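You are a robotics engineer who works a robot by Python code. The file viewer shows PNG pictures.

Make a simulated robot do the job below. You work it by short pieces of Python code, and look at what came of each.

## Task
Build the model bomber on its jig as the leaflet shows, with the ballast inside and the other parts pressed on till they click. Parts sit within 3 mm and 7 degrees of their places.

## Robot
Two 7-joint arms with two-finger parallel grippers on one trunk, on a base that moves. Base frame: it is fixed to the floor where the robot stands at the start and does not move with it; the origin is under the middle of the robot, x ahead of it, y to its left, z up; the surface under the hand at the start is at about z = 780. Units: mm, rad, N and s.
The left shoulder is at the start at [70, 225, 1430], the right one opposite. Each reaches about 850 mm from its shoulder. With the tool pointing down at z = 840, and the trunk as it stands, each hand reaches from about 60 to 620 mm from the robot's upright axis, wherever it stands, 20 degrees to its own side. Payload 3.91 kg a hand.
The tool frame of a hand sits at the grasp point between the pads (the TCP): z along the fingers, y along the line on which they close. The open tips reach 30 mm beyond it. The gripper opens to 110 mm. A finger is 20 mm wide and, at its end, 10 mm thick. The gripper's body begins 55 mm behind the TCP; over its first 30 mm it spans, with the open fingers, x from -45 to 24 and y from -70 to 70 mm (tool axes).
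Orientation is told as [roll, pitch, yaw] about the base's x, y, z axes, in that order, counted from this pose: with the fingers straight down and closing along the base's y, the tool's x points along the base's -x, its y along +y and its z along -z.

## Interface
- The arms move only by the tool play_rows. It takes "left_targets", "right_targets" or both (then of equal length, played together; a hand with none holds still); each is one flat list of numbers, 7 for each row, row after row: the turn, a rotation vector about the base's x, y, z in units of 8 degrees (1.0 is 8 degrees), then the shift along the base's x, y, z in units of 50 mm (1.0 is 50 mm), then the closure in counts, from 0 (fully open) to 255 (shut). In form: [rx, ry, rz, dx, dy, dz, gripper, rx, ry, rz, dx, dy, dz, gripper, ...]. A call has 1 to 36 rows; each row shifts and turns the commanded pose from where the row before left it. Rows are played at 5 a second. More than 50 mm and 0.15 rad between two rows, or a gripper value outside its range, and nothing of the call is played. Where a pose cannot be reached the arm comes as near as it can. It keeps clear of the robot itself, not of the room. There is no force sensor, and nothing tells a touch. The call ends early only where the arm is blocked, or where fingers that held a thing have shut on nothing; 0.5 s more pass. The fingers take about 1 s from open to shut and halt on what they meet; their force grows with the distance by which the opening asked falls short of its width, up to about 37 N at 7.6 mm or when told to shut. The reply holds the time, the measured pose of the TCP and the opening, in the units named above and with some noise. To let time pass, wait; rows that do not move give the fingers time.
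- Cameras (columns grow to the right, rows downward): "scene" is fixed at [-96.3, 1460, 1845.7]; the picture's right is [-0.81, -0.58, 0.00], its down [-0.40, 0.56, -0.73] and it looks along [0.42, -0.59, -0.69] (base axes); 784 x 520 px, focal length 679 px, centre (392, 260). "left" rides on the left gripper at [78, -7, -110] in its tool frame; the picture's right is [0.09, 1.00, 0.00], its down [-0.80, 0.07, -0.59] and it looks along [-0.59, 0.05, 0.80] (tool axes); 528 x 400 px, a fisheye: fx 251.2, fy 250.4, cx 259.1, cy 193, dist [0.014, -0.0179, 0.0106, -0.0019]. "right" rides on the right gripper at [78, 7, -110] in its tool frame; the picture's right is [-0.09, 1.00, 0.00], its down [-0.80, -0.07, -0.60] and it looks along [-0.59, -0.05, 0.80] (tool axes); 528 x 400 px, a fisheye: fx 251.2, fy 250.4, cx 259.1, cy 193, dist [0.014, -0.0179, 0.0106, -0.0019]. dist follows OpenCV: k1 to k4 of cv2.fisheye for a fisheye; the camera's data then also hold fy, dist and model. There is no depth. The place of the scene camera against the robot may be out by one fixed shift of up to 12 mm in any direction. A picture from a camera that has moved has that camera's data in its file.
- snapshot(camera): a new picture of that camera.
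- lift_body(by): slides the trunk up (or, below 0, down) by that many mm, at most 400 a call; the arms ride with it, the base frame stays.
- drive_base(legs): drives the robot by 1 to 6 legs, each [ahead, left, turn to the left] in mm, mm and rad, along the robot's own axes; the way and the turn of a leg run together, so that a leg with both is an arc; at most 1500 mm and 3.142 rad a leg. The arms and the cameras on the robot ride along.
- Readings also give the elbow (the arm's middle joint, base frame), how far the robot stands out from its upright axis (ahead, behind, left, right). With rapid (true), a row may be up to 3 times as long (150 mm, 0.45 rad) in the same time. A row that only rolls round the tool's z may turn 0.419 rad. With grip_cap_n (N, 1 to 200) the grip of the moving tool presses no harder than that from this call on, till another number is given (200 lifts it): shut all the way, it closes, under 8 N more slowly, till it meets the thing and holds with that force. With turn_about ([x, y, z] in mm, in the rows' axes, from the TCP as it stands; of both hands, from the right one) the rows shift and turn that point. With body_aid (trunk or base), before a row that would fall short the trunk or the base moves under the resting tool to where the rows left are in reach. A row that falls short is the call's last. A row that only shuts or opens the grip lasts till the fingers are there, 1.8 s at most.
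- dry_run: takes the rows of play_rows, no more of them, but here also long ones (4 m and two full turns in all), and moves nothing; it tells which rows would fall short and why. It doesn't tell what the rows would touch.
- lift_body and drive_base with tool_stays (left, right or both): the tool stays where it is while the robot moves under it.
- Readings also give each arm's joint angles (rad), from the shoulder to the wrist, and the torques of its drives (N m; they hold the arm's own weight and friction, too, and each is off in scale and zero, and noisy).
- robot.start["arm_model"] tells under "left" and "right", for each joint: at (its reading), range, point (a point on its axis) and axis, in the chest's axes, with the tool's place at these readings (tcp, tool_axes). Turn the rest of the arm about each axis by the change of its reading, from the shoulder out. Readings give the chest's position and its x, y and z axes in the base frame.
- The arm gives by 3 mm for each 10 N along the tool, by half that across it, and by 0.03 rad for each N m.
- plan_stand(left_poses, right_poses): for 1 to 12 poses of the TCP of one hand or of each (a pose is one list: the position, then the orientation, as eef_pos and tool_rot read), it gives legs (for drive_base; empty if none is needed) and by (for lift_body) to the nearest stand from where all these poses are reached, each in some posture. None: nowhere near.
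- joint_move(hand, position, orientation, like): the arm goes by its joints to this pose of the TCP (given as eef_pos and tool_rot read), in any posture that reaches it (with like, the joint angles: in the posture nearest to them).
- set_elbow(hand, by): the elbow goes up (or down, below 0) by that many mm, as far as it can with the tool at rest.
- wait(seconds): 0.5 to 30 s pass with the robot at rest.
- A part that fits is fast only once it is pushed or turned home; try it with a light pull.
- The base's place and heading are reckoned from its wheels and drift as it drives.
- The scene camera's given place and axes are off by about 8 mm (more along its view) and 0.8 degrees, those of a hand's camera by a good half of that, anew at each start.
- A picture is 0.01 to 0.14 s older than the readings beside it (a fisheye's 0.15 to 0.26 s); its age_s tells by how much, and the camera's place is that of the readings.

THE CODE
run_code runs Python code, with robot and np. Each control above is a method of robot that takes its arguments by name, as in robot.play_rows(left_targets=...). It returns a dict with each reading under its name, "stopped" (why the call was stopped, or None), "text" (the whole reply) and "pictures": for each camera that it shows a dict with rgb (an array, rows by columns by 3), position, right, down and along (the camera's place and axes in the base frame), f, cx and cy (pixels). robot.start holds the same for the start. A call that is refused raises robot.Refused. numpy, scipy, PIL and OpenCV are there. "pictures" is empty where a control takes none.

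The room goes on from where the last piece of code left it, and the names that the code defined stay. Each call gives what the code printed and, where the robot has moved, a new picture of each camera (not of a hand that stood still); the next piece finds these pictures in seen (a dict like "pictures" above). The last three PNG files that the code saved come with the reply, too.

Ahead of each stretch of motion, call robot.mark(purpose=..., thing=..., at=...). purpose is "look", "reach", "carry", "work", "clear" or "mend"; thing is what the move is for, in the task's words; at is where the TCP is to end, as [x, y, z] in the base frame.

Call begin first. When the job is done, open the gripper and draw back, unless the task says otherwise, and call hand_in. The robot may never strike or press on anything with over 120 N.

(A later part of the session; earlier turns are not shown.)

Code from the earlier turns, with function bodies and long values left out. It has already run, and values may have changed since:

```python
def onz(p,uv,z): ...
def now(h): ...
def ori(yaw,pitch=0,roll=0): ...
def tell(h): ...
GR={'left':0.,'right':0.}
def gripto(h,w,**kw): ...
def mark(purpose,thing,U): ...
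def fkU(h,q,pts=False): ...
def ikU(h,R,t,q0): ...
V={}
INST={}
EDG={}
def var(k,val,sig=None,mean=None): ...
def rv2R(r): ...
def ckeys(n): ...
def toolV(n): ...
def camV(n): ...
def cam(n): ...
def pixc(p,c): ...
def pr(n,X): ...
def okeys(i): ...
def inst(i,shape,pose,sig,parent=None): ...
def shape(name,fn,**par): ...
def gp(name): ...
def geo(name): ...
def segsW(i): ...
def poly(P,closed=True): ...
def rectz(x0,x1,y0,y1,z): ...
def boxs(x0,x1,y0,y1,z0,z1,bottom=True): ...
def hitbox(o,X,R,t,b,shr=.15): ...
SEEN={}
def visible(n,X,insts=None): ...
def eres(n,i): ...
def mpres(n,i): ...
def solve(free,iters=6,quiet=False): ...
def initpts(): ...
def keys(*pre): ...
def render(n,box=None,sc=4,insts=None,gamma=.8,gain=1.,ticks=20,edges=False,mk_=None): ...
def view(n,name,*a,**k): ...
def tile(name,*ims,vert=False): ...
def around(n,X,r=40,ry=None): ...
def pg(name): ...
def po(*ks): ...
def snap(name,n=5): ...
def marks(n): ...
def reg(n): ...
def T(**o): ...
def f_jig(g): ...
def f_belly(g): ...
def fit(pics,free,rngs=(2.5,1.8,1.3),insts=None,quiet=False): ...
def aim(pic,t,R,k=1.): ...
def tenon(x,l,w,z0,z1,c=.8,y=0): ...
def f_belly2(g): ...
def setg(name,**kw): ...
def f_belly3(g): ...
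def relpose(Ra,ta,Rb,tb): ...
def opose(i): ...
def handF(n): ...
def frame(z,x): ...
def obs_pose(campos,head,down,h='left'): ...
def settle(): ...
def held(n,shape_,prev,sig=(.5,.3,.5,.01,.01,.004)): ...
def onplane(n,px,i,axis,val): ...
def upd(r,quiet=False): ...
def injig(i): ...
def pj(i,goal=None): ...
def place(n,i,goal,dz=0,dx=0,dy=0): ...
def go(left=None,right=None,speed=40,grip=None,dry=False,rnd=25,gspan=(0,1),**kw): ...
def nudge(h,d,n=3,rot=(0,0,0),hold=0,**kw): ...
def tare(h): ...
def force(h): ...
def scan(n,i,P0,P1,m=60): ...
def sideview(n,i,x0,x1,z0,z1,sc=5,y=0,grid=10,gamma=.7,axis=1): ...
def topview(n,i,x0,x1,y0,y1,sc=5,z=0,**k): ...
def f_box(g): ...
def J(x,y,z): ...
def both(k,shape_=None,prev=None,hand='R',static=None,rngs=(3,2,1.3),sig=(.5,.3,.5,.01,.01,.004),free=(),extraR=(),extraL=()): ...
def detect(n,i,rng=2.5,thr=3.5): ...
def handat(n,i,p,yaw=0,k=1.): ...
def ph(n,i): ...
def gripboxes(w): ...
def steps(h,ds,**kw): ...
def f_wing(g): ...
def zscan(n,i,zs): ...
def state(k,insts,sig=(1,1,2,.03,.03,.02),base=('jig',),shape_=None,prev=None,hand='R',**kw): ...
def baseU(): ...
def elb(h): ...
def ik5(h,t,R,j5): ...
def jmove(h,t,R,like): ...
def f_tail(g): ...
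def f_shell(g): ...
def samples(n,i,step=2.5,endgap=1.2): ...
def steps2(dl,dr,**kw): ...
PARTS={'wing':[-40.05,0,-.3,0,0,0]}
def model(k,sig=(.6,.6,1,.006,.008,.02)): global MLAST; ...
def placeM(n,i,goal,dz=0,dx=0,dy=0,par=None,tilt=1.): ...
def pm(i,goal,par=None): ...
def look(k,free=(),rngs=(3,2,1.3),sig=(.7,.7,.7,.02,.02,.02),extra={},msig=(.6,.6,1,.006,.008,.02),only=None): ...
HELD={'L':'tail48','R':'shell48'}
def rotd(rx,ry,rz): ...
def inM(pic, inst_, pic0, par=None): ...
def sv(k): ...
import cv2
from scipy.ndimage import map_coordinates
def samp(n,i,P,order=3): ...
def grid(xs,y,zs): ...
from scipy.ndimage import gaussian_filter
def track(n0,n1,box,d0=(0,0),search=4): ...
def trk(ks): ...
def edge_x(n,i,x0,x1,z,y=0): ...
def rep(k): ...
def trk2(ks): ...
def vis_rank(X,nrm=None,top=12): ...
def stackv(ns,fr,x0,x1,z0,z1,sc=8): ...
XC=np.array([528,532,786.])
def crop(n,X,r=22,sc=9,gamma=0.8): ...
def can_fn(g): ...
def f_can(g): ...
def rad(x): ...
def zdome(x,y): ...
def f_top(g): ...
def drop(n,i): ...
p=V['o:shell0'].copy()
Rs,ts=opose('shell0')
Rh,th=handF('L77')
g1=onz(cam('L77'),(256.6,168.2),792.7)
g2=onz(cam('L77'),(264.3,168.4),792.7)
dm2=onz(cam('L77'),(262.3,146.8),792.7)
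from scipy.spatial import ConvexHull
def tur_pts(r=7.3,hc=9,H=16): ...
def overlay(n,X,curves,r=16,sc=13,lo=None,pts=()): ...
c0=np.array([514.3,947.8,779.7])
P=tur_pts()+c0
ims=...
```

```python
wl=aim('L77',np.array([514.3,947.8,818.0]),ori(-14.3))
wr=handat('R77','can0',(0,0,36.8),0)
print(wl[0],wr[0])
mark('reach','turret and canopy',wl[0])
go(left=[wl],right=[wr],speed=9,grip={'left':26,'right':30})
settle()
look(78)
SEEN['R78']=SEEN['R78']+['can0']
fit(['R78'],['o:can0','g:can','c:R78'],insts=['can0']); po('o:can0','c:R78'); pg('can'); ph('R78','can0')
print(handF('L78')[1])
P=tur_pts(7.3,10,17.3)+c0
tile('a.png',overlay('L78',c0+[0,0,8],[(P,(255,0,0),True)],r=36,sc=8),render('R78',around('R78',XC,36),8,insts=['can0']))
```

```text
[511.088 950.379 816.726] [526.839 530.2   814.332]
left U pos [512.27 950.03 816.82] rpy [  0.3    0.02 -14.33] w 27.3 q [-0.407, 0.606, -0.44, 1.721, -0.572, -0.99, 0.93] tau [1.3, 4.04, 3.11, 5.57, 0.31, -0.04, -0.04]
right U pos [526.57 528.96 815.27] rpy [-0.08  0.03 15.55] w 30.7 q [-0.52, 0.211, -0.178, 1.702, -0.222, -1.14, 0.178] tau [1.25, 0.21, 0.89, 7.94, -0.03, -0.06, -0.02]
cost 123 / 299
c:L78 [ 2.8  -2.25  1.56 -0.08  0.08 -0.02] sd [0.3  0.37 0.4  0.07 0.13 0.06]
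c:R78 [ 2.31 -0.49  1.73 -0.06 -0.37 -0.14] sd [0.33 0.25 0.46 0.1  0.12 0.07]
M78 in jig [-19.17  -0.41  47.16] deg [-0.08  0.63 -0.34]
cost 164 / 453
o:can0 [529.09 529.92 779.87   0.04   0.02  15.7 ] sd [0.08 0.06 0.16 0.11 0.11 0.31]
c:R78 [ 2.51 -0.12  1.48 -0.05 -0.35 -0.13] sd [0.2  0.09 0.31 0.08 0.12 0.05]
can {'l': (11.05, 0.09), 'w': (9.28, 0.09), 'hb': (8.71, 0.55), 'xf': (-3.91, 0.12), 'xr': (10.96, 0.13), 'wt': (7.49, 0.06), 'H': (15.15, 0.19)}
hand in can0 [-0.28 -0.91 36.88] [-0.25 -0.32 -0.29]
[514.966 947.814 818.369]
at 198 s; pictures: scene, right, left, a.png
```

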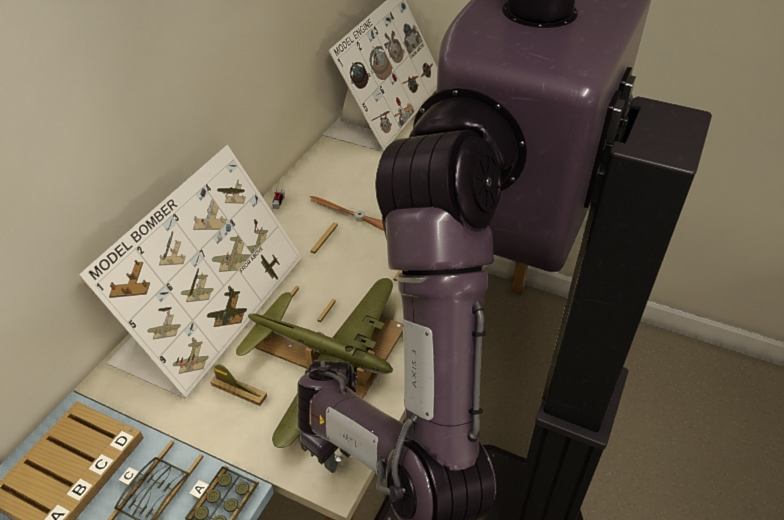

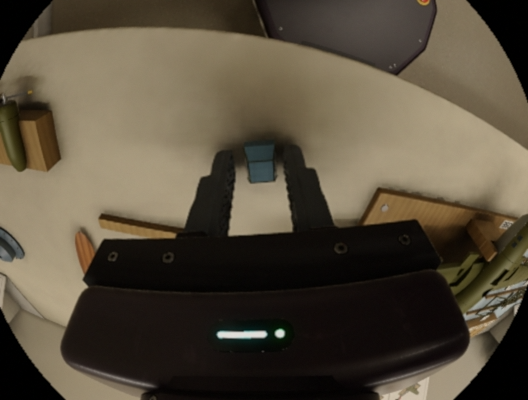

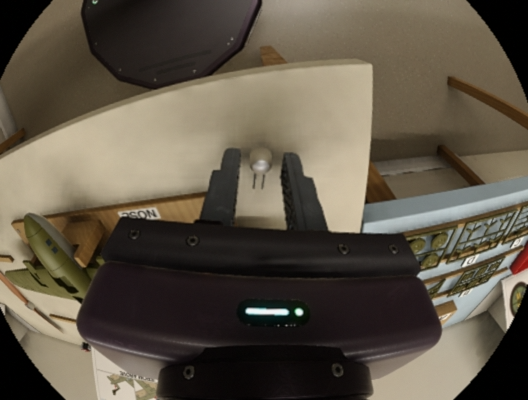

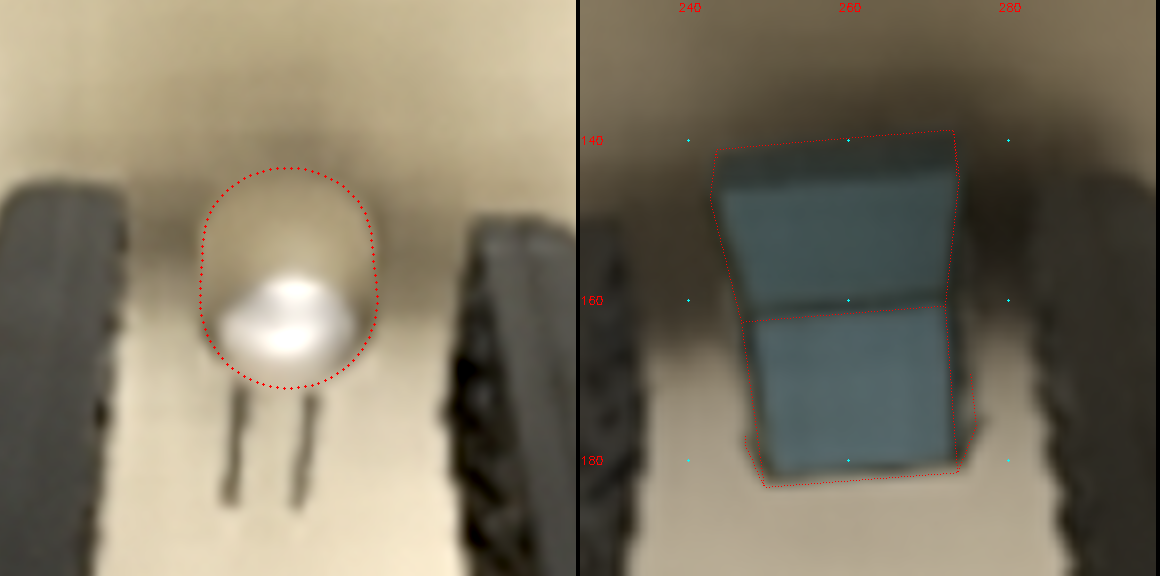

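```python
GR['left']=255; GR['right']=255
steps2([(0,0,0)],[(0,0,0)],grip_cap_n=16)
settle(); tell('left'); tell('right')
snap('L79'); snap('R79')
for h in 'LR': V['c:%s79'%h]=V['c:%s78'%h].copy(); SEEN[h+'79']=[]
inst('can79','can',[0.3,0,-36.9,0,0,0],[1,1,.3,.01,.01,.02],'t:R79'); SEEN['R79']=['can79']
fit(['R79'],['o:can79'],insts=['can79']); po('o:can79')
Rh,th=handF('L79'); TUR=np.array([-0.6,0,-38.6])
def turc(n,p=None):
    Rh,th=handF(n); p=TUR if p is None else p
    return [((tur_pts(7.3,10,17.3)+p)@Rh.T+th,(255,0,0),True)]+[((np.array([[6,s*3.05,13],[19,s*3.05,13]])+p)@Rh.T+th,(0,255,0),False) for s in (-1,1)]
tile('a.png',overlay('L79',th+Rh@(TUR+[0,0,8]),turc('L79'),r=36,sc=8),render('R79',around('R79',XC,36),8,insts=['can79']))
```

```text
left U pos [513.47 950.76 816.58] rpy [  0.38   0.05 -14.43] w 14.0 q [-0.405, 0.604, -0.44, 1.719, -0.572, -0.99, 0.93] tau [2.2, 3.11, 3.64, 5.76, 0.17, -0.08, 0.0]
force by hand [-6.5  2.6  0.3]
right U pos [527.24 528.18 814.89] rpy [ 0.02  0.15 15.53] w 18.5 q [-0.518, 0.211, -0.18, 1.702, -0.222, -1.143, 0.178] tau [1.23, 0.25, 1.35, 7.38, -0.16, -0.16, 0.0]
force by hand [-3.2 -3.5 -5. ]
left U pos [513.56 950.75 816.57] rpy [  0.38   0.06 -14.42] w 14.0 q [-0.405, 0.604, -0.44, 1.719, -0.572, -0.99, 0.93] tau [1.97, 3.33, 3.08, 6.15, 0.23, -0.14, 0.02]
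right U pos [527.22 528.17 814.88] rpy [ 0.03  0.16 15.53] w 18.5 q [-0.518, 0.211, -0.178, 1.702, -0.222, -1.143, 0.178] tau [0.99, 0.84, 1.06, 7.68, -0.02, -0.09, 0.0]
cost 24 / 58
o:can79 [ -0.02  -0.1  -37.3   -0.02   0.07   0.32] sd [0.19 0.14 0.27 0.52 0.47 0.49]
at 200 s; pictures: scene, right, left, a.png
```

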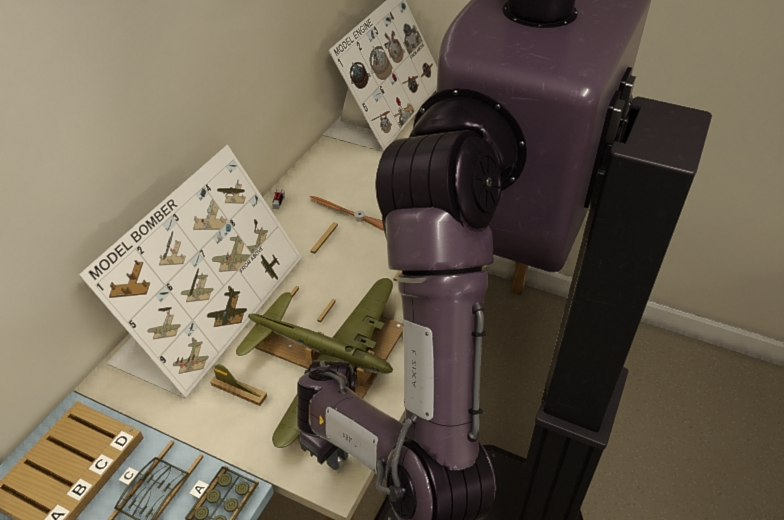

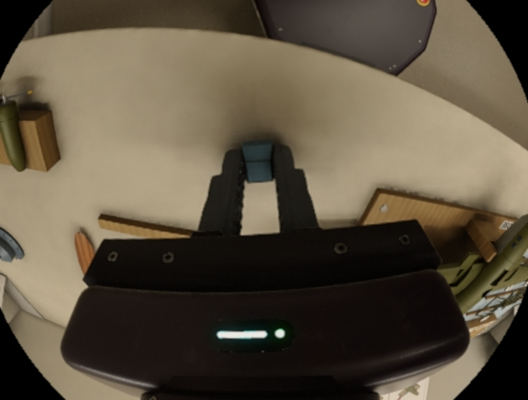

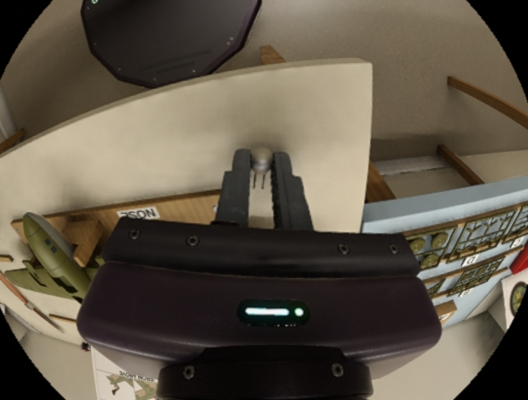

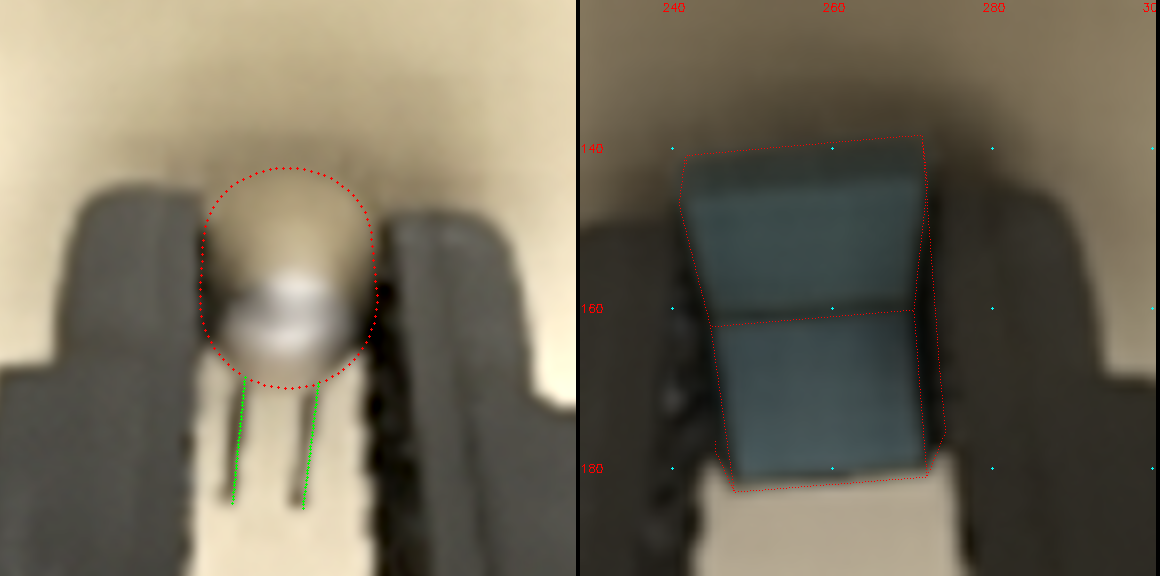

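```python
gT=gp('top'); GTUR=np.array([gT.tx,0,10.0])
w=handat('L78','M75',GTUR-TUR+[0,0,7+7],0)
Rl,tl=now('left'); Rr,tr=now('right')
mark('carry','turret',w[0]-[0,0,14])
LT=[(tl+[0,0,60],None),(np.array([555,850,912.]),None),(w[0]+[0,0,12],w[1]),w]
RC=[(tr+[0,0,50],None),(np.array([555,535,895.]),ori(10))]
go(left=LT,right=RC,speed=24)
settle()
HELD['R']='can79'; MLAST='M75'
look(80)
def turM(n):
    Rh,th=handF(n); Rm,tm=opose(MLAST); p=relpose(Rm,tm,Rh,th+Rh@TUR); p[:3]-=GTUR
    print('turret-goal',np.round(p[:3],2),np.round(np.degrees(p[3:]),2)); return p
turM('L80')
def turview(n):
    Rh,th=handF(n)
    tile('a.png',overlay(n,th+Rh@(TUR+[-3,0,0]),turc(n),r=36,sc=8),render(n,around(n,th+Rh@(TUR+[-10,0,-5]),50),6))
turview('L80')
```

```text
left U pos [583.11 770.17 897.47] rpy [ 0.22 -0.47 -0.36] w 14.0 q [-0.136, 0.19, -0.592, 1.707, -0.674, -1.457, 1.293] tau [4.93, -3.59, 1.45, 7.31, 0.21, -0.1, 0.01]
right U pos [555.41 535.48 893.81] rpy [-0.03 -0.   10.23] w 18.5 q [-0.541, 0.119, -0.099, 1.943, -0.26, -1.382, 0.213] tau [2.22, 0.29, 0.35, 8.9, 0.02, -0.1, 0.04]
cost 300 / 666
c:L80 [ 1.59 -2.09 -0.02 -0.06 -0.09  0.02] sd [0.21 0.13 0.14 0.05 0.14 0.06]
c:R80 [ 3.84 -0.02  1.62 -0.05 -0.21 -0.01] sd [0.38 0.15 0.48 0.08 0.15 0.07]
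o:can80 [  0.63  -0.09 -38.26  -0.04  -0.12  -0.34] sd [0.25 0.11 0.45 0.53 0.63 0.45]
M80 in jig [-19.61  -0.05  47.43] deg [-0.12  0.28 -0.25]
turret-goal [-2.11 -1.65 13.78] [ 0.27 -0.84  0.01]
at 204 s; pictures: scene, right, left, a.png
```

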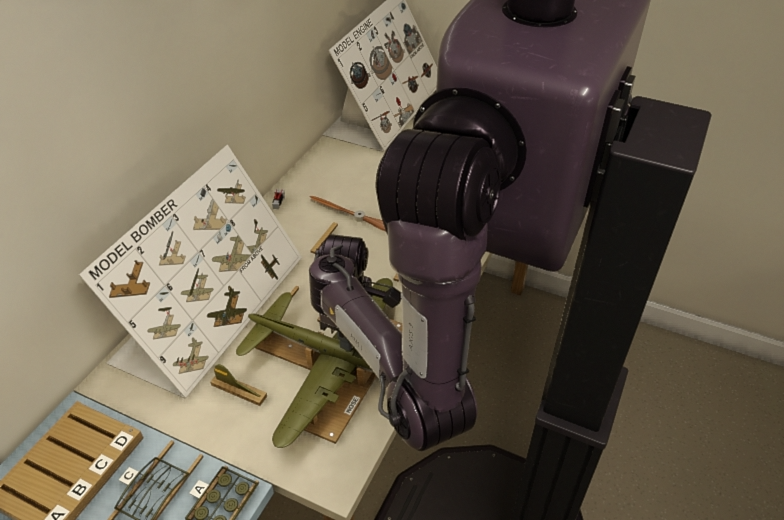

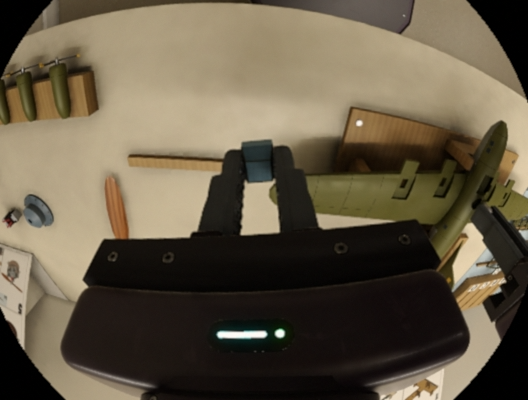

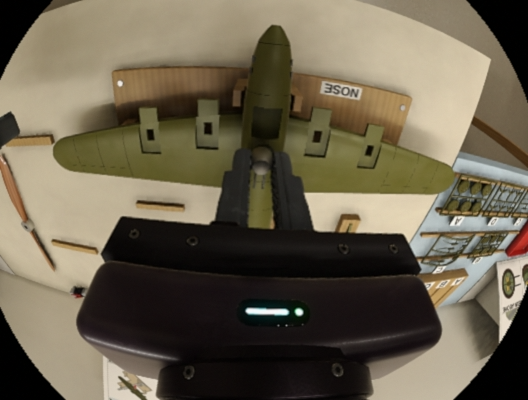

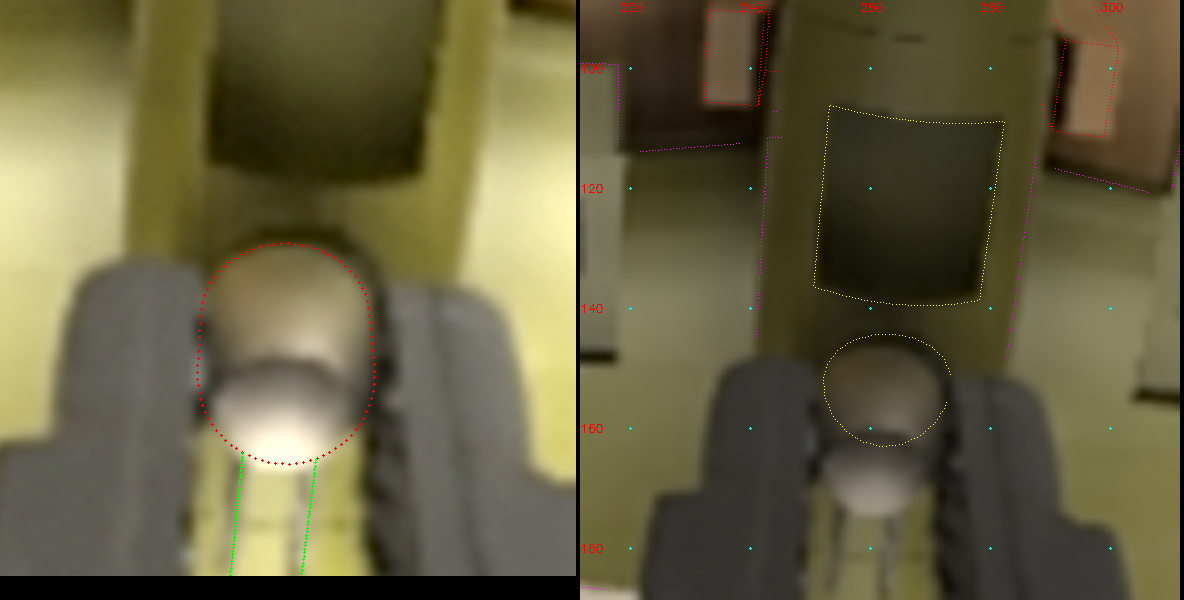

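```python
print({i:np.round(V['o:'+i][:3],2).tolist() for i in INST if str(INST[i][1]).startswith('t:L')})
n='L80'; Rh,th=handF(n)
ys=np.arange(-24,24.01,0.1)
def prof_y(n,fr,x,z,ys=ys): return samp(n,fr,np.stack([0*ys+x,ys,0*ys+z],-1)).mean(-1)
def edge1(xs,g,lo,hi):
    m=(xs>lo)&(xs<hi); d=np.abs(np.gradient(gaussian_filter(g,2)))*m; w=np.clip(d-0.5*d.max(),0,None); return float((w*xs).sum()/w.sum())
def dip(xs,g,lo,hi):
    m=(xs>lo)&(xs<hi); gg=g[m]; base=np.linspace(gg[0],gg[-1],len(gg)); d=base-gg; w=np.clip(d-0.4*d.max(),0,None); return float((w*xs[m]).sum()/w.sum())
for n in ('L79','L80'):
    fr=handF(n)
    for z in (-24,-20,-16):
        g=prof_y(n,fr,-10.5,z); a,b=edge1(ys,g,-20,-14),edge1(ys,g,14,20); print(n,'finger',z,round(a,2),round(b,2),round((a+b)/2,2))
    for x in (8,11,14,17):
        g=prof_y(n,fr,x,-25.6); a,b=dip(ys,g,-4.9,-1.8),dip(ys,g,1.0,4.2); print(n,'guns',x,round(a,2),round(b,2),round((a+b)/2,2))
tile('a.png',topview('L80',handF('L80'),-14,8,-12,12,sc=25,z=-38.6,grid=2),topview('L80','M80',-70,-48,-12,12,sc=25,z=16.5,grid=2))
```

```text
{'tail46': [0.14, 0.04, -32.16], 'tail48': [0.22, -0.11, -32.2], 'tail49': [0.23, -0.04, -31.9], 'tail50': [0.37, -0.01, -31.74]}
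L79 finger -24 -17.01 16.3 -0.36
L79 finger -20 -17.45 16.52 -0.47
L79 finger -16 -17.82 16.69 -0.57
L79 guns 8 -3.4 2.47 -0.46
L79 guns 11 -3.4 2.53 -0.44
L79 guns 14 -3.47 2.52 -0.47
L79 guns 17 -3.43 2.48 -0.47
L80 finger -24 -17.05 16.3 -0.37
L80 finger -20 -17.46 16.47 -0.49
L80 finger -16 -17.79 16.61 -0.59
L80 guns 8 -3.46 2.2 -0.63
L80 guns 11 -3.43 2.1 -0.67
L80 guns 14 -3.47 2.05 -0.71
L80 guns 17 -3.62 2.36 -0.63
at 204 s; pictures: a.png
```

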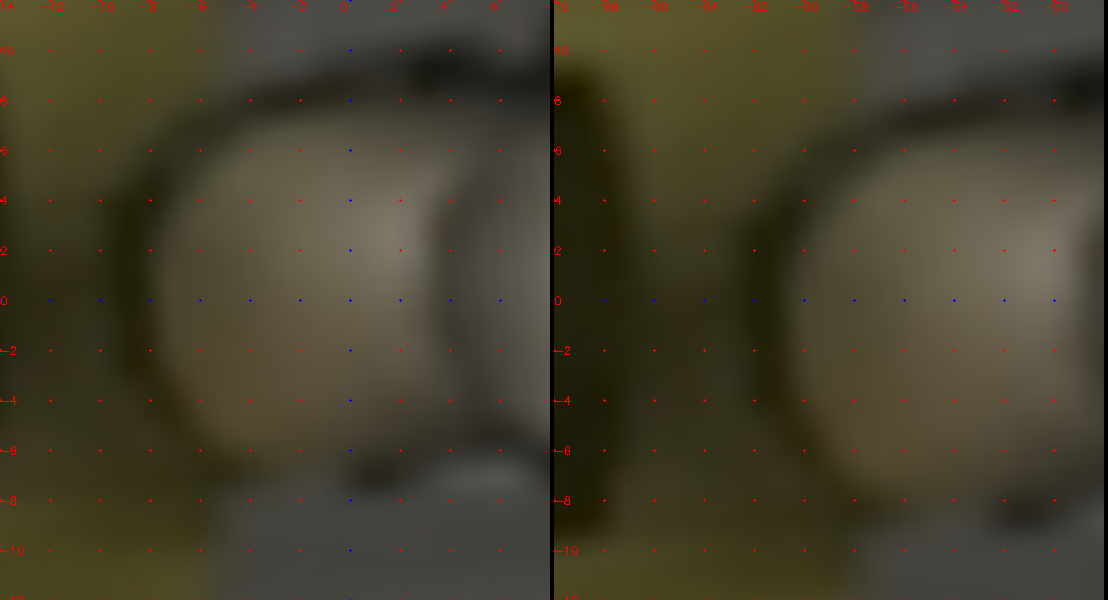

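```python
TUR=np.array([-0.45,-0.25,-38.6])
def corr(h,p,off,zto,n=3,krot=(1,1,1),kxy=1.0,lead=None):
    rot=-np.array(p[3:])*krot
    d=np.array([-p[0]*kxy,-p[1]*kxy,zto-p[2]])-np.cross(rot,off)
    m=lead or n
    ds=[tuple(np.r_[d[:2]/m*(i<m),d[2]/n,np.degrees(rot)/m*(i<m)]) for i in range(n)]
    print('corr',np.round(d,2),np.round(np.degrees(rot),2)); steps(h,ds); settle()
p=turM('L80'); tare('left')
corr('left',p,TUR,8.2,n=4,krot=(.7,.75,0),lead=2)
tare('left'); look(81); p=turM('L81'); turview('L81')
```

```text
turret-goal [-1.96 -1.9  13.78] [ 0.27 -0.84  0.01]
corr [ 2.38  2.03 -5.58] [-0.19  0.63 -0.  ]
left U pos [586.17 772.02 891.75] rpy [ 0.11  0.2  -0.35] w 14.0 q [-0.134, 0.183, -0.576, 1.686, -0.679, -1.447, 1.279] tau [5.38, -2.69, 1.39, 7.6, 0.29, 0.0, 0.02]
force by hand [ 0.8  0.  -0.5]
cost 303 / 664
c:L81 [ 0.99 -0.93  0.43 -0.12 -0.17 -0.03] sd [0.17 0.12 0.14 0.05 0.11 0.05]
c:R81 [ 1.42 -0.34  1.93 -0.05 -0.13 -0.03] sd [0.33 0.15 0.44 0.07 0.12 0.07]
o:can81 [  1.05  -0.03 -39.02   0.42  -0.18   0.01] sd [0.25 0.16 0.44 0.68 0.62 0.5 ]
M81 in jig [-19.44   0.02  47.15] deg [-0.11  0.4  -0.26]
turret-goal [-0.01  1.    8.82] [ 0.07 -0.4  -0.01]
at 206 s; pictures: scene, left, a.png
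```

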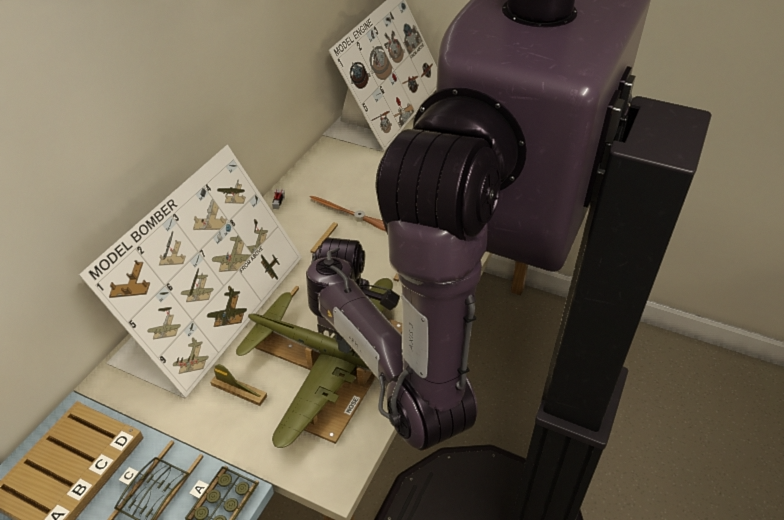

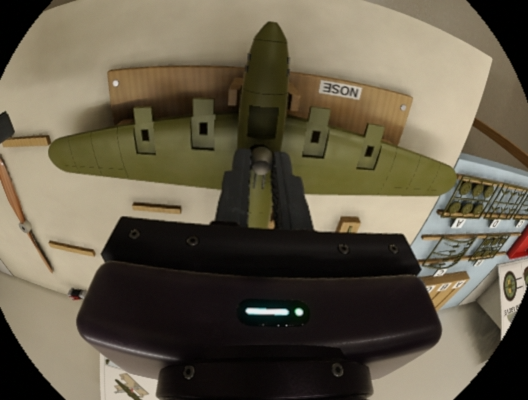

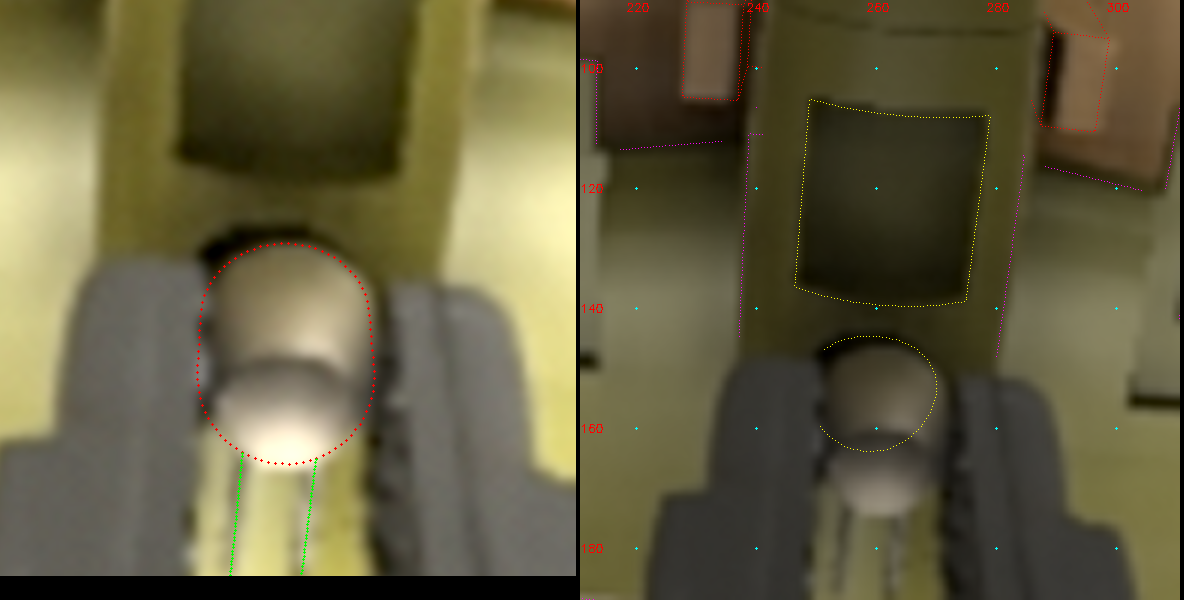

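```python
steps('left',[(0,-0.8,-0.4),(0,0,-0.6),(0,0,-1.0),(0,0,-0.8)])
settle(); force('left'); look(82); p=turM('L82'); turview('L82')
```

```text
left U pos [585.1  770.82 887.95] rpy [ 0.07  0.12 -0.36] w 14.0 q [-0.126, 0.188, -0.588, 1.672, -0.67, -1.435, 1.283] tau [5.24, -2.71, 1.43, 7.36, 0.32, -0.03, 0.01]
force by hand [ 0.5  0.  -0.7]
force by hand [ 0.2  0.4 -0. ]
cost 283 / 666
c:L82 [ 2.24 -0.98  0.83 -0.18 -0.22  0.04] sd [0.16 0.11 0.14 0.05 0.11 0.05]
c:R82 [ 1.38 -0.46  2.45 -0.1  -0.11 -0.03] sd [0.33 0.15 0.43 0.07 0.12 0.07]
o:can82 [  1.21  -0.04 -39.33   0.43  -0.03  -0.57] sd [0.25 0.11 0.45 0.53 0.62 0.44]
M82 in jig [-19.31   0.11  47.39] deg [-0.09  0.35 -0.22]
turret-goal [ 0.01 -0.15  5.09] [-0.01 -0.45 -0.02]
at 207 s; pictures: scene, left, a.png
```

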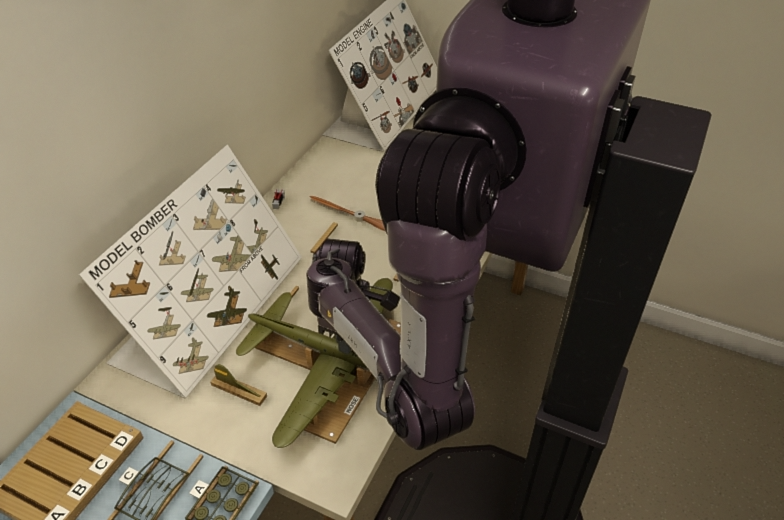

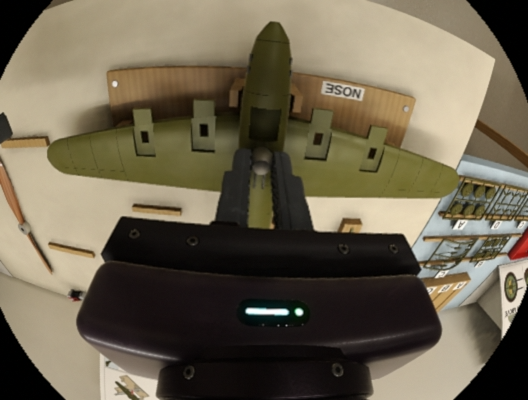

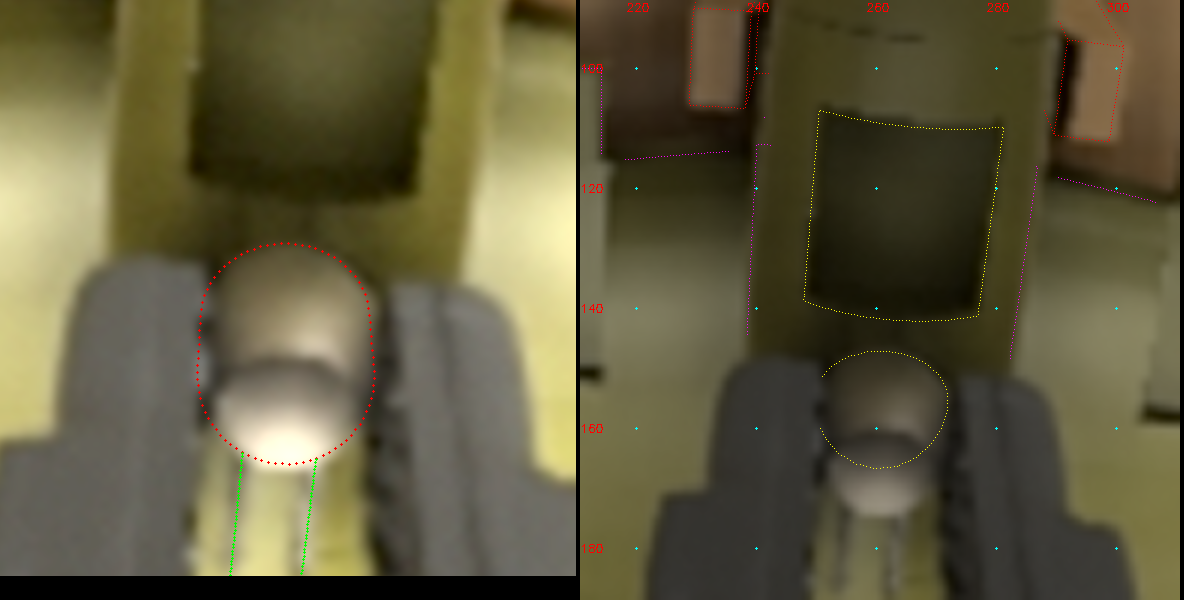

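```python
steps('left',[(0,0.1,-1.4),(0,0,-1.4),(0,0,-1.5)])
settle(); force('left'); look(83); p=turM('L83'); turview('L83')
```

```text
left U pos [585.34 770.75 884.22] rpy [ 0.06  0.14 -0.29] w 14.0 q [-0.117, 0.194, -0.599, 1.66, -0.661, -1.422, 1.285] tau [5.36, -3.55, 1.83, 7.32, 0.23, -0.14, -0.06]
force by hand [0.2 0.3 0.3]
force by hand [ 0.4 -0.3 -1.4]
cost 297 / 672
c:L83 [ 2.35 -0.86  0.99 -0.1  -0.19  0.01] sd [0.15 0.11 0.13 0.05 0.11 0.05]
c:R83 [ 1.49 -0.4   2.56 -0.14 -0.1   0.01] sd [0.32 0.15 0.43 0.07 0.12 0.07]
o:can83 [  1.31  -0.04 -39.53   0.44   0.04  -0.69] sd [0.25 0.11 0.45 0.52 0.63 0.44]
M83 in jig [-19.29   0.24  47.45] deg [-0.1   0.25 -0.18]
turret-goal [ 0.35 -0.32  1.57] [ 0.02 -0.31  0.01]
at 208 s; pictures: scene, left, a.png
```

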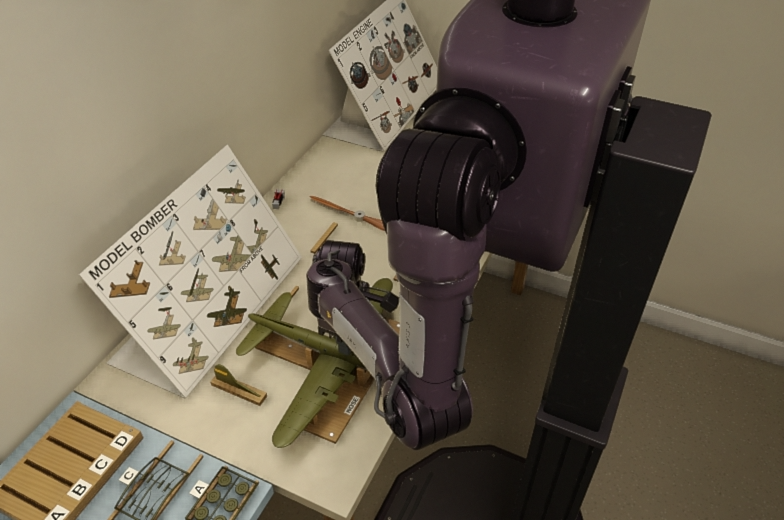

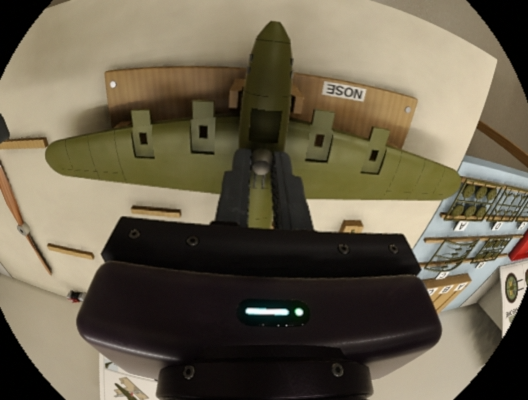

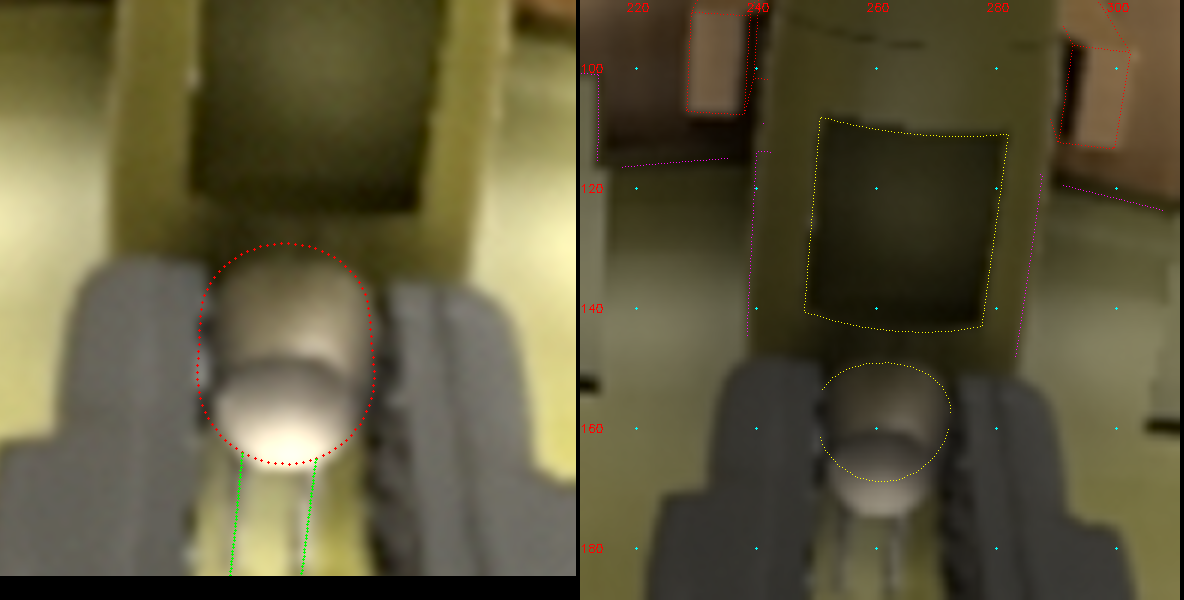

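```python
HELD.clear()
R,t=now('left'); mark('work','turret',t-[0,0,1.5])
steps('left',[(-0.1,0.1,-1.5)]*2+[(0,0,-1.5)]*2+[(0,0,0)])
settle(); force('left'); look(84); p=turM('L84'); turview('L84')
print(track('L83','L84',(252,158,272,178),(0,0),2))
```

```text
left U pos [585.75 770.24 882.06] rpy [ 0.07  0.11 -0.42] w 13.7 q [-0.113, 0.194, -0.6, 1.651, -0.658, -1.415, 1.283] tau [4.03, -0.97, 1.33, 3.15, 0.5, 0.31, 0.04]
force by hand [  3.2  -1.2 -14.7]
force by hand [  2.4  -1.  -12.2]
cost 270 / 594
c:L84 [ 1.42 -0.9   0.76 -0.18 -0.21  0.09] sd [0.15 0.11 0.14 0.05 0.11 0.05]
c:R84 [ 1.51 -0.44  2.83 -0.17 -0.08  0.04] sd [0.33 0.15 0.43 0.07 0.12 0.07]
M84 in jig [-19.2    0.33  47.46] deg [-0.12  0.25 -0.19]
turret-goal [ 0.01 -0.19 -0.71] [-0.02 -0.31 -0.04]
[0.063 0.604 0.031]
at 210 s; pictures: scene, a.png
```

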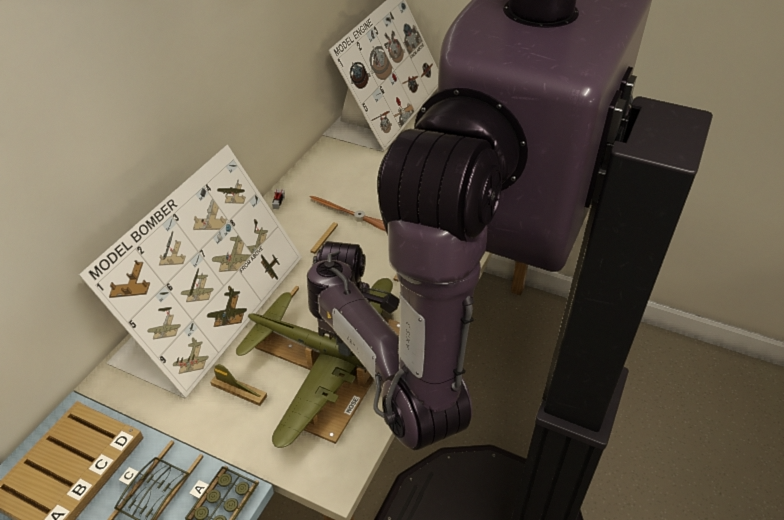

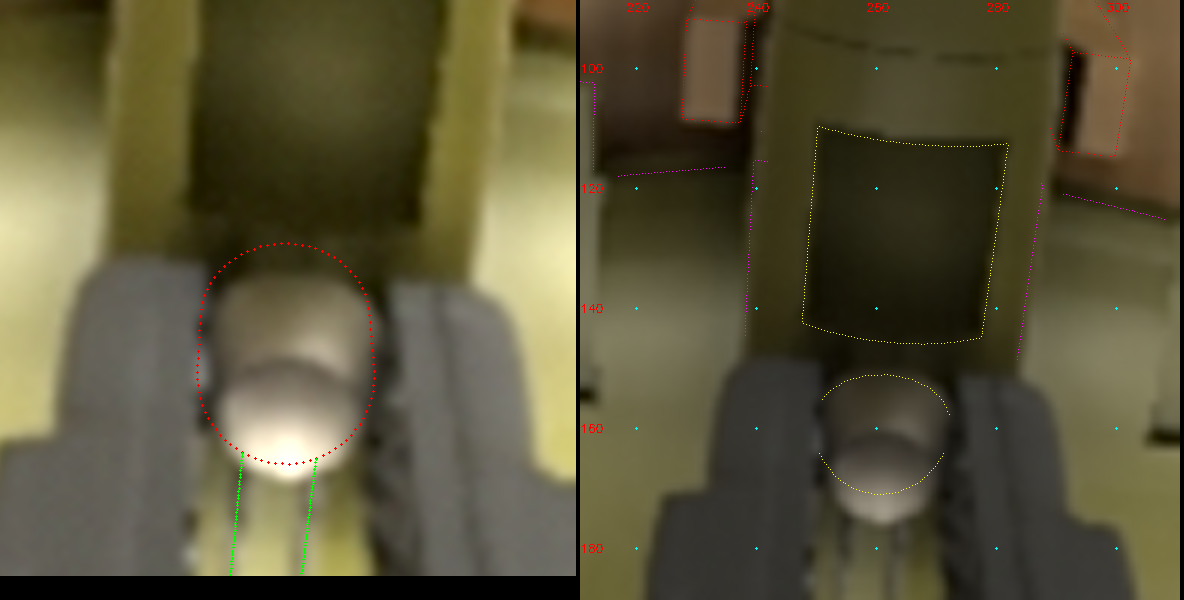

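```python
steps('left',[(0,0,2.3),(0,0,2.2),(0,0,1.3),(0,0,1.2)])
settle(); force('left'); look(85,msig=(.6,.6,3,.01,.02,.02)); p=turM('L85'); turview('L85')
print(track('L83','L85',(252,158,272,178),(0,0),2))
for nm,b in (('wingL',(132,110,162,160)),('wingR',(360,125,395,175)),('nose',(255,15,295,50)),('label',(318,80,370,105))): print(nm,track('L84','L85',b,(0,0),3))
print(track('R84','R85',(485,115,512,150),(0,0),3),track('R84','R85',(345,103,375,135),(0,0),3),track('R84','R85',(265,172,300,215),(0,0),3))
```

```text
left U pos [586.24 770.78 883.88] rpy [-0.2   0.52 -0.05] w 13.8 q [-0.126, 0.187, -0.585, 1.662, -0.665, -1.424, 1.278] tau [5.32, -3.08, 0.68, 8.08, 0.07, -0.28, 0.0]
force by hand [-2.   0.5  3.4]
force by hand [-1.7  0.1  1.6]
cost 260 / 599
c:L85 [ 1.23 -0.39  0.97 -0.09 -0.26  0.01] sd [0.16 0.11 0.14 0.05 0.11 0.05]
c:R85 [ 1.44 -0.26  2.6  -0.14 -0.05 -0.04] sd [0.32 0.14 0.43 0.07 0.12 0.07]
M85 in jig [-19.49   0.82  48.9 ] deg [-0.38  0.83 -0.1 ]
turret-goal [ 0.09 -0.18 -0.75] [ 0.05 -0.61  0.13]
[0.071 0.635 0.043]
wingL [-0.135 -0.41   0.005]
wingR [-0.137  0.105  0.01 ]
nose [ 0.357 -0.086  0.   ]
label [-1.128  0.196  0.024]
[2.306 0.691 0.003] [-0.003 -0.392  0.008] [0.209 0.829 0.015]
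at 212 s; pictures: scene, a.png
```

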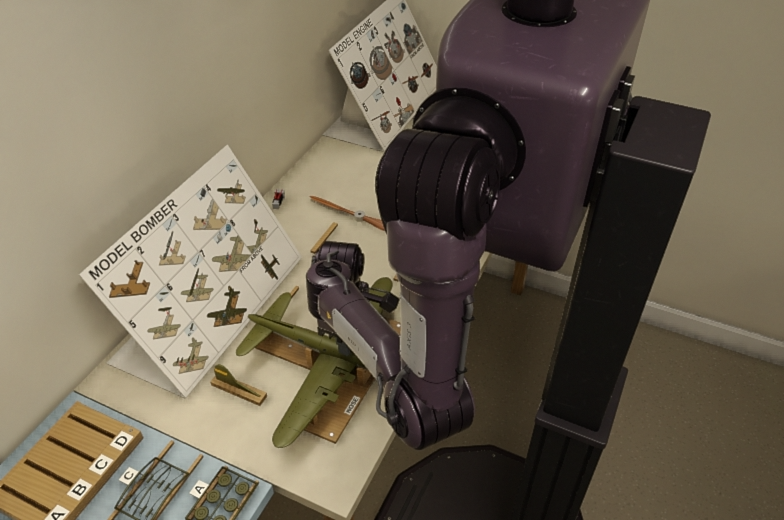

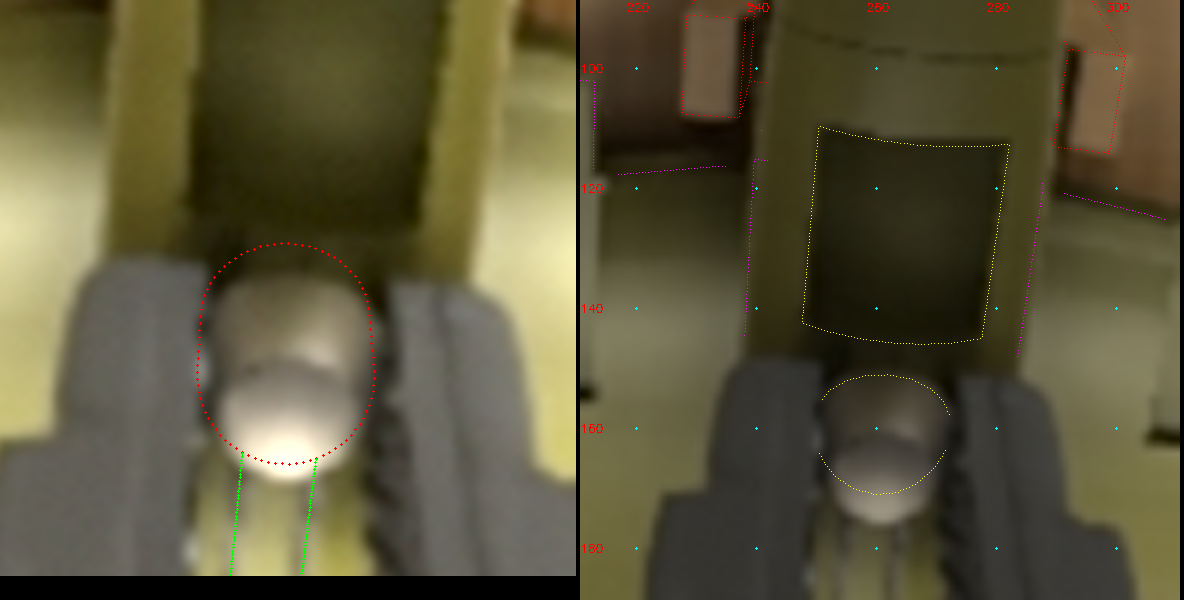

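```python
steps('left',[(0.1,-0.3,-1.4),(0,-0.1,-1.2)])
R,t=now('left'); mark('clear','turret',t+[0,0,40])
gripto('left',26); settle()
V['o:M85'][:]=V['o:M84']
look(86)
tile('a.png',render('L57',(320,0,500,130),6,insts=[]))
tile('b.png',render('R57',(355,160,410,230),9,insts=[],ticks=10),render('L48',(150,0,350,100),3.5,insts=[]))
print(vis_rank(np.array([780,895,820.]),None,70))
```

```text
left U pos [585.08 771.44 882.94] rpy [-0.09  0.41  0.02] w 13.8 q [-0.12, 0.19, -0.593, 1.655, -0.66, -1.417, 1.279] tau [5.06, -3.55, 1.48, 7.25, 0.24, 0.0, -0.01]
force by hand [ 0.1 -0.4 -0.5]
left U pos [586.99 771.79 881.88] rpy [ 0.01  0.46 -0.11] w 25.7 q [-0.12, 0.188, -0.59, 1.651, -0.66, -1.419, 1.278] tau [5.73, -3.47, 1.42, 7.3, 0.3, -0.1, 0.02]
cost 276 / 622
c:L86 [ 0.6  -1.58  1.23 -0.23 -0.23  0.01] sd [0.15 0.1  0.13 0.05 0.1  0.04]
c:R86 [ 1.24 -0.46  2.67 -0.14 -0.07 -0.06] sd [0.32 0.14 0.42 0.07 0.12 0.07]
M86 in jig [-19.39   0.76  47.54] deg [-0.12  0.19 -0.18]
[(1.68, 'L54', 296, 6), (1.65, 'L55', 295, 6), (1.48, 'L75', 441, 90), (1.48, 'L74', 440, 90), (1.48, 'L73', 444, 90), (1.48, 'L72', 443, 90), (1.48, 'L71', 441, 90), (1.48, 'L70', 441, 90), (1.48, 'L69', 441, 90), (1.48, 'L68', 441, 90), (1.48, 'L67', 441, 90), (1.48, 'L66', 441, 90), (1.48, 'L65', 441, 90), (1.48, 'L64', 441, 90), (1.48, 'L63', 441, 91), (1.48, 'L62', 441, 90), (1.48, 'L61', 441, 90), (1.48, 'L60', 441, 90), (1.48, 'L59', 441, 90), (1.48, 'L58', 441, 89), (1.48, 'L56', 441, 90), (1.47, 'L9', 446, 90), (1.47, 'L8', 446, 90), (1.47, 'L57', 441, 90), (1.47, 'L39', 446, 89), (1.47, 'L38', 446, 89), (1.47, 'L37', 446, 89), (1.47, 'L36', 448, 89), (1.47, 'L35', 446, 89), (1.47, 'L34', 446, 89), (1.47, 'L33', 447, 89), (1.47, 'L32', 446, 90), (1.47, 'L31', 446, 90), (1.47, 'L27', 446, 89),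 (1.47, 'L26', 446, 90), (1.47, 'L25', 446, 90), (1.47, 'L24', 446, 90), (1.47, 'L23', 446, 90), (1.47, 'L22', 446, 90), (1.47, 'L21', 447, 90), (1.47, 'L20', 446, 90), (1.47, 'L19', 446, 90), (1.47, 'L18', 446, 90), (1.47, 'L17', 445, 90), (1.47, 'L16', 448, 89), (1.47, 'L15', 446, 90), (1.47, 'L14', 445, 90), (1.47, 'L13', 447, 89), (1.47, 'L12', 446, 90), (1.47, 'L11', 446, 90), (1.47, 'L10', 446, 90), (1.31, 'L48', 292, 18), (0.79, 'R9', 366, 185), (0.78, 'R7', 365, 182), (0.77, 'R8', 363, 180), (0.55, 'S7', 224, 372), (0.55, 'S1', 224, 372), (0.55, 'S0', 224, 372), (0.54, 'R55', 509, 177), (0.54, 'R54', 509, 177), (0.54, 'R53', 509, 177), (0.54, 'R52', 508, 177), (0.54, 'R51', 509, 177), (0.54, 'R50', 509, 177), (0.54, 'R49', 509, 177), (0.54, 'R48', 509, 177), (0.49, 'R1', 509, 136), (0.48, 'L7', 168, 203), (0.48, 'L1', 311, 214), (0.46, 'R40', 494, 242)]
at 214 s; pictures: scene, left, a.png, b.png
```

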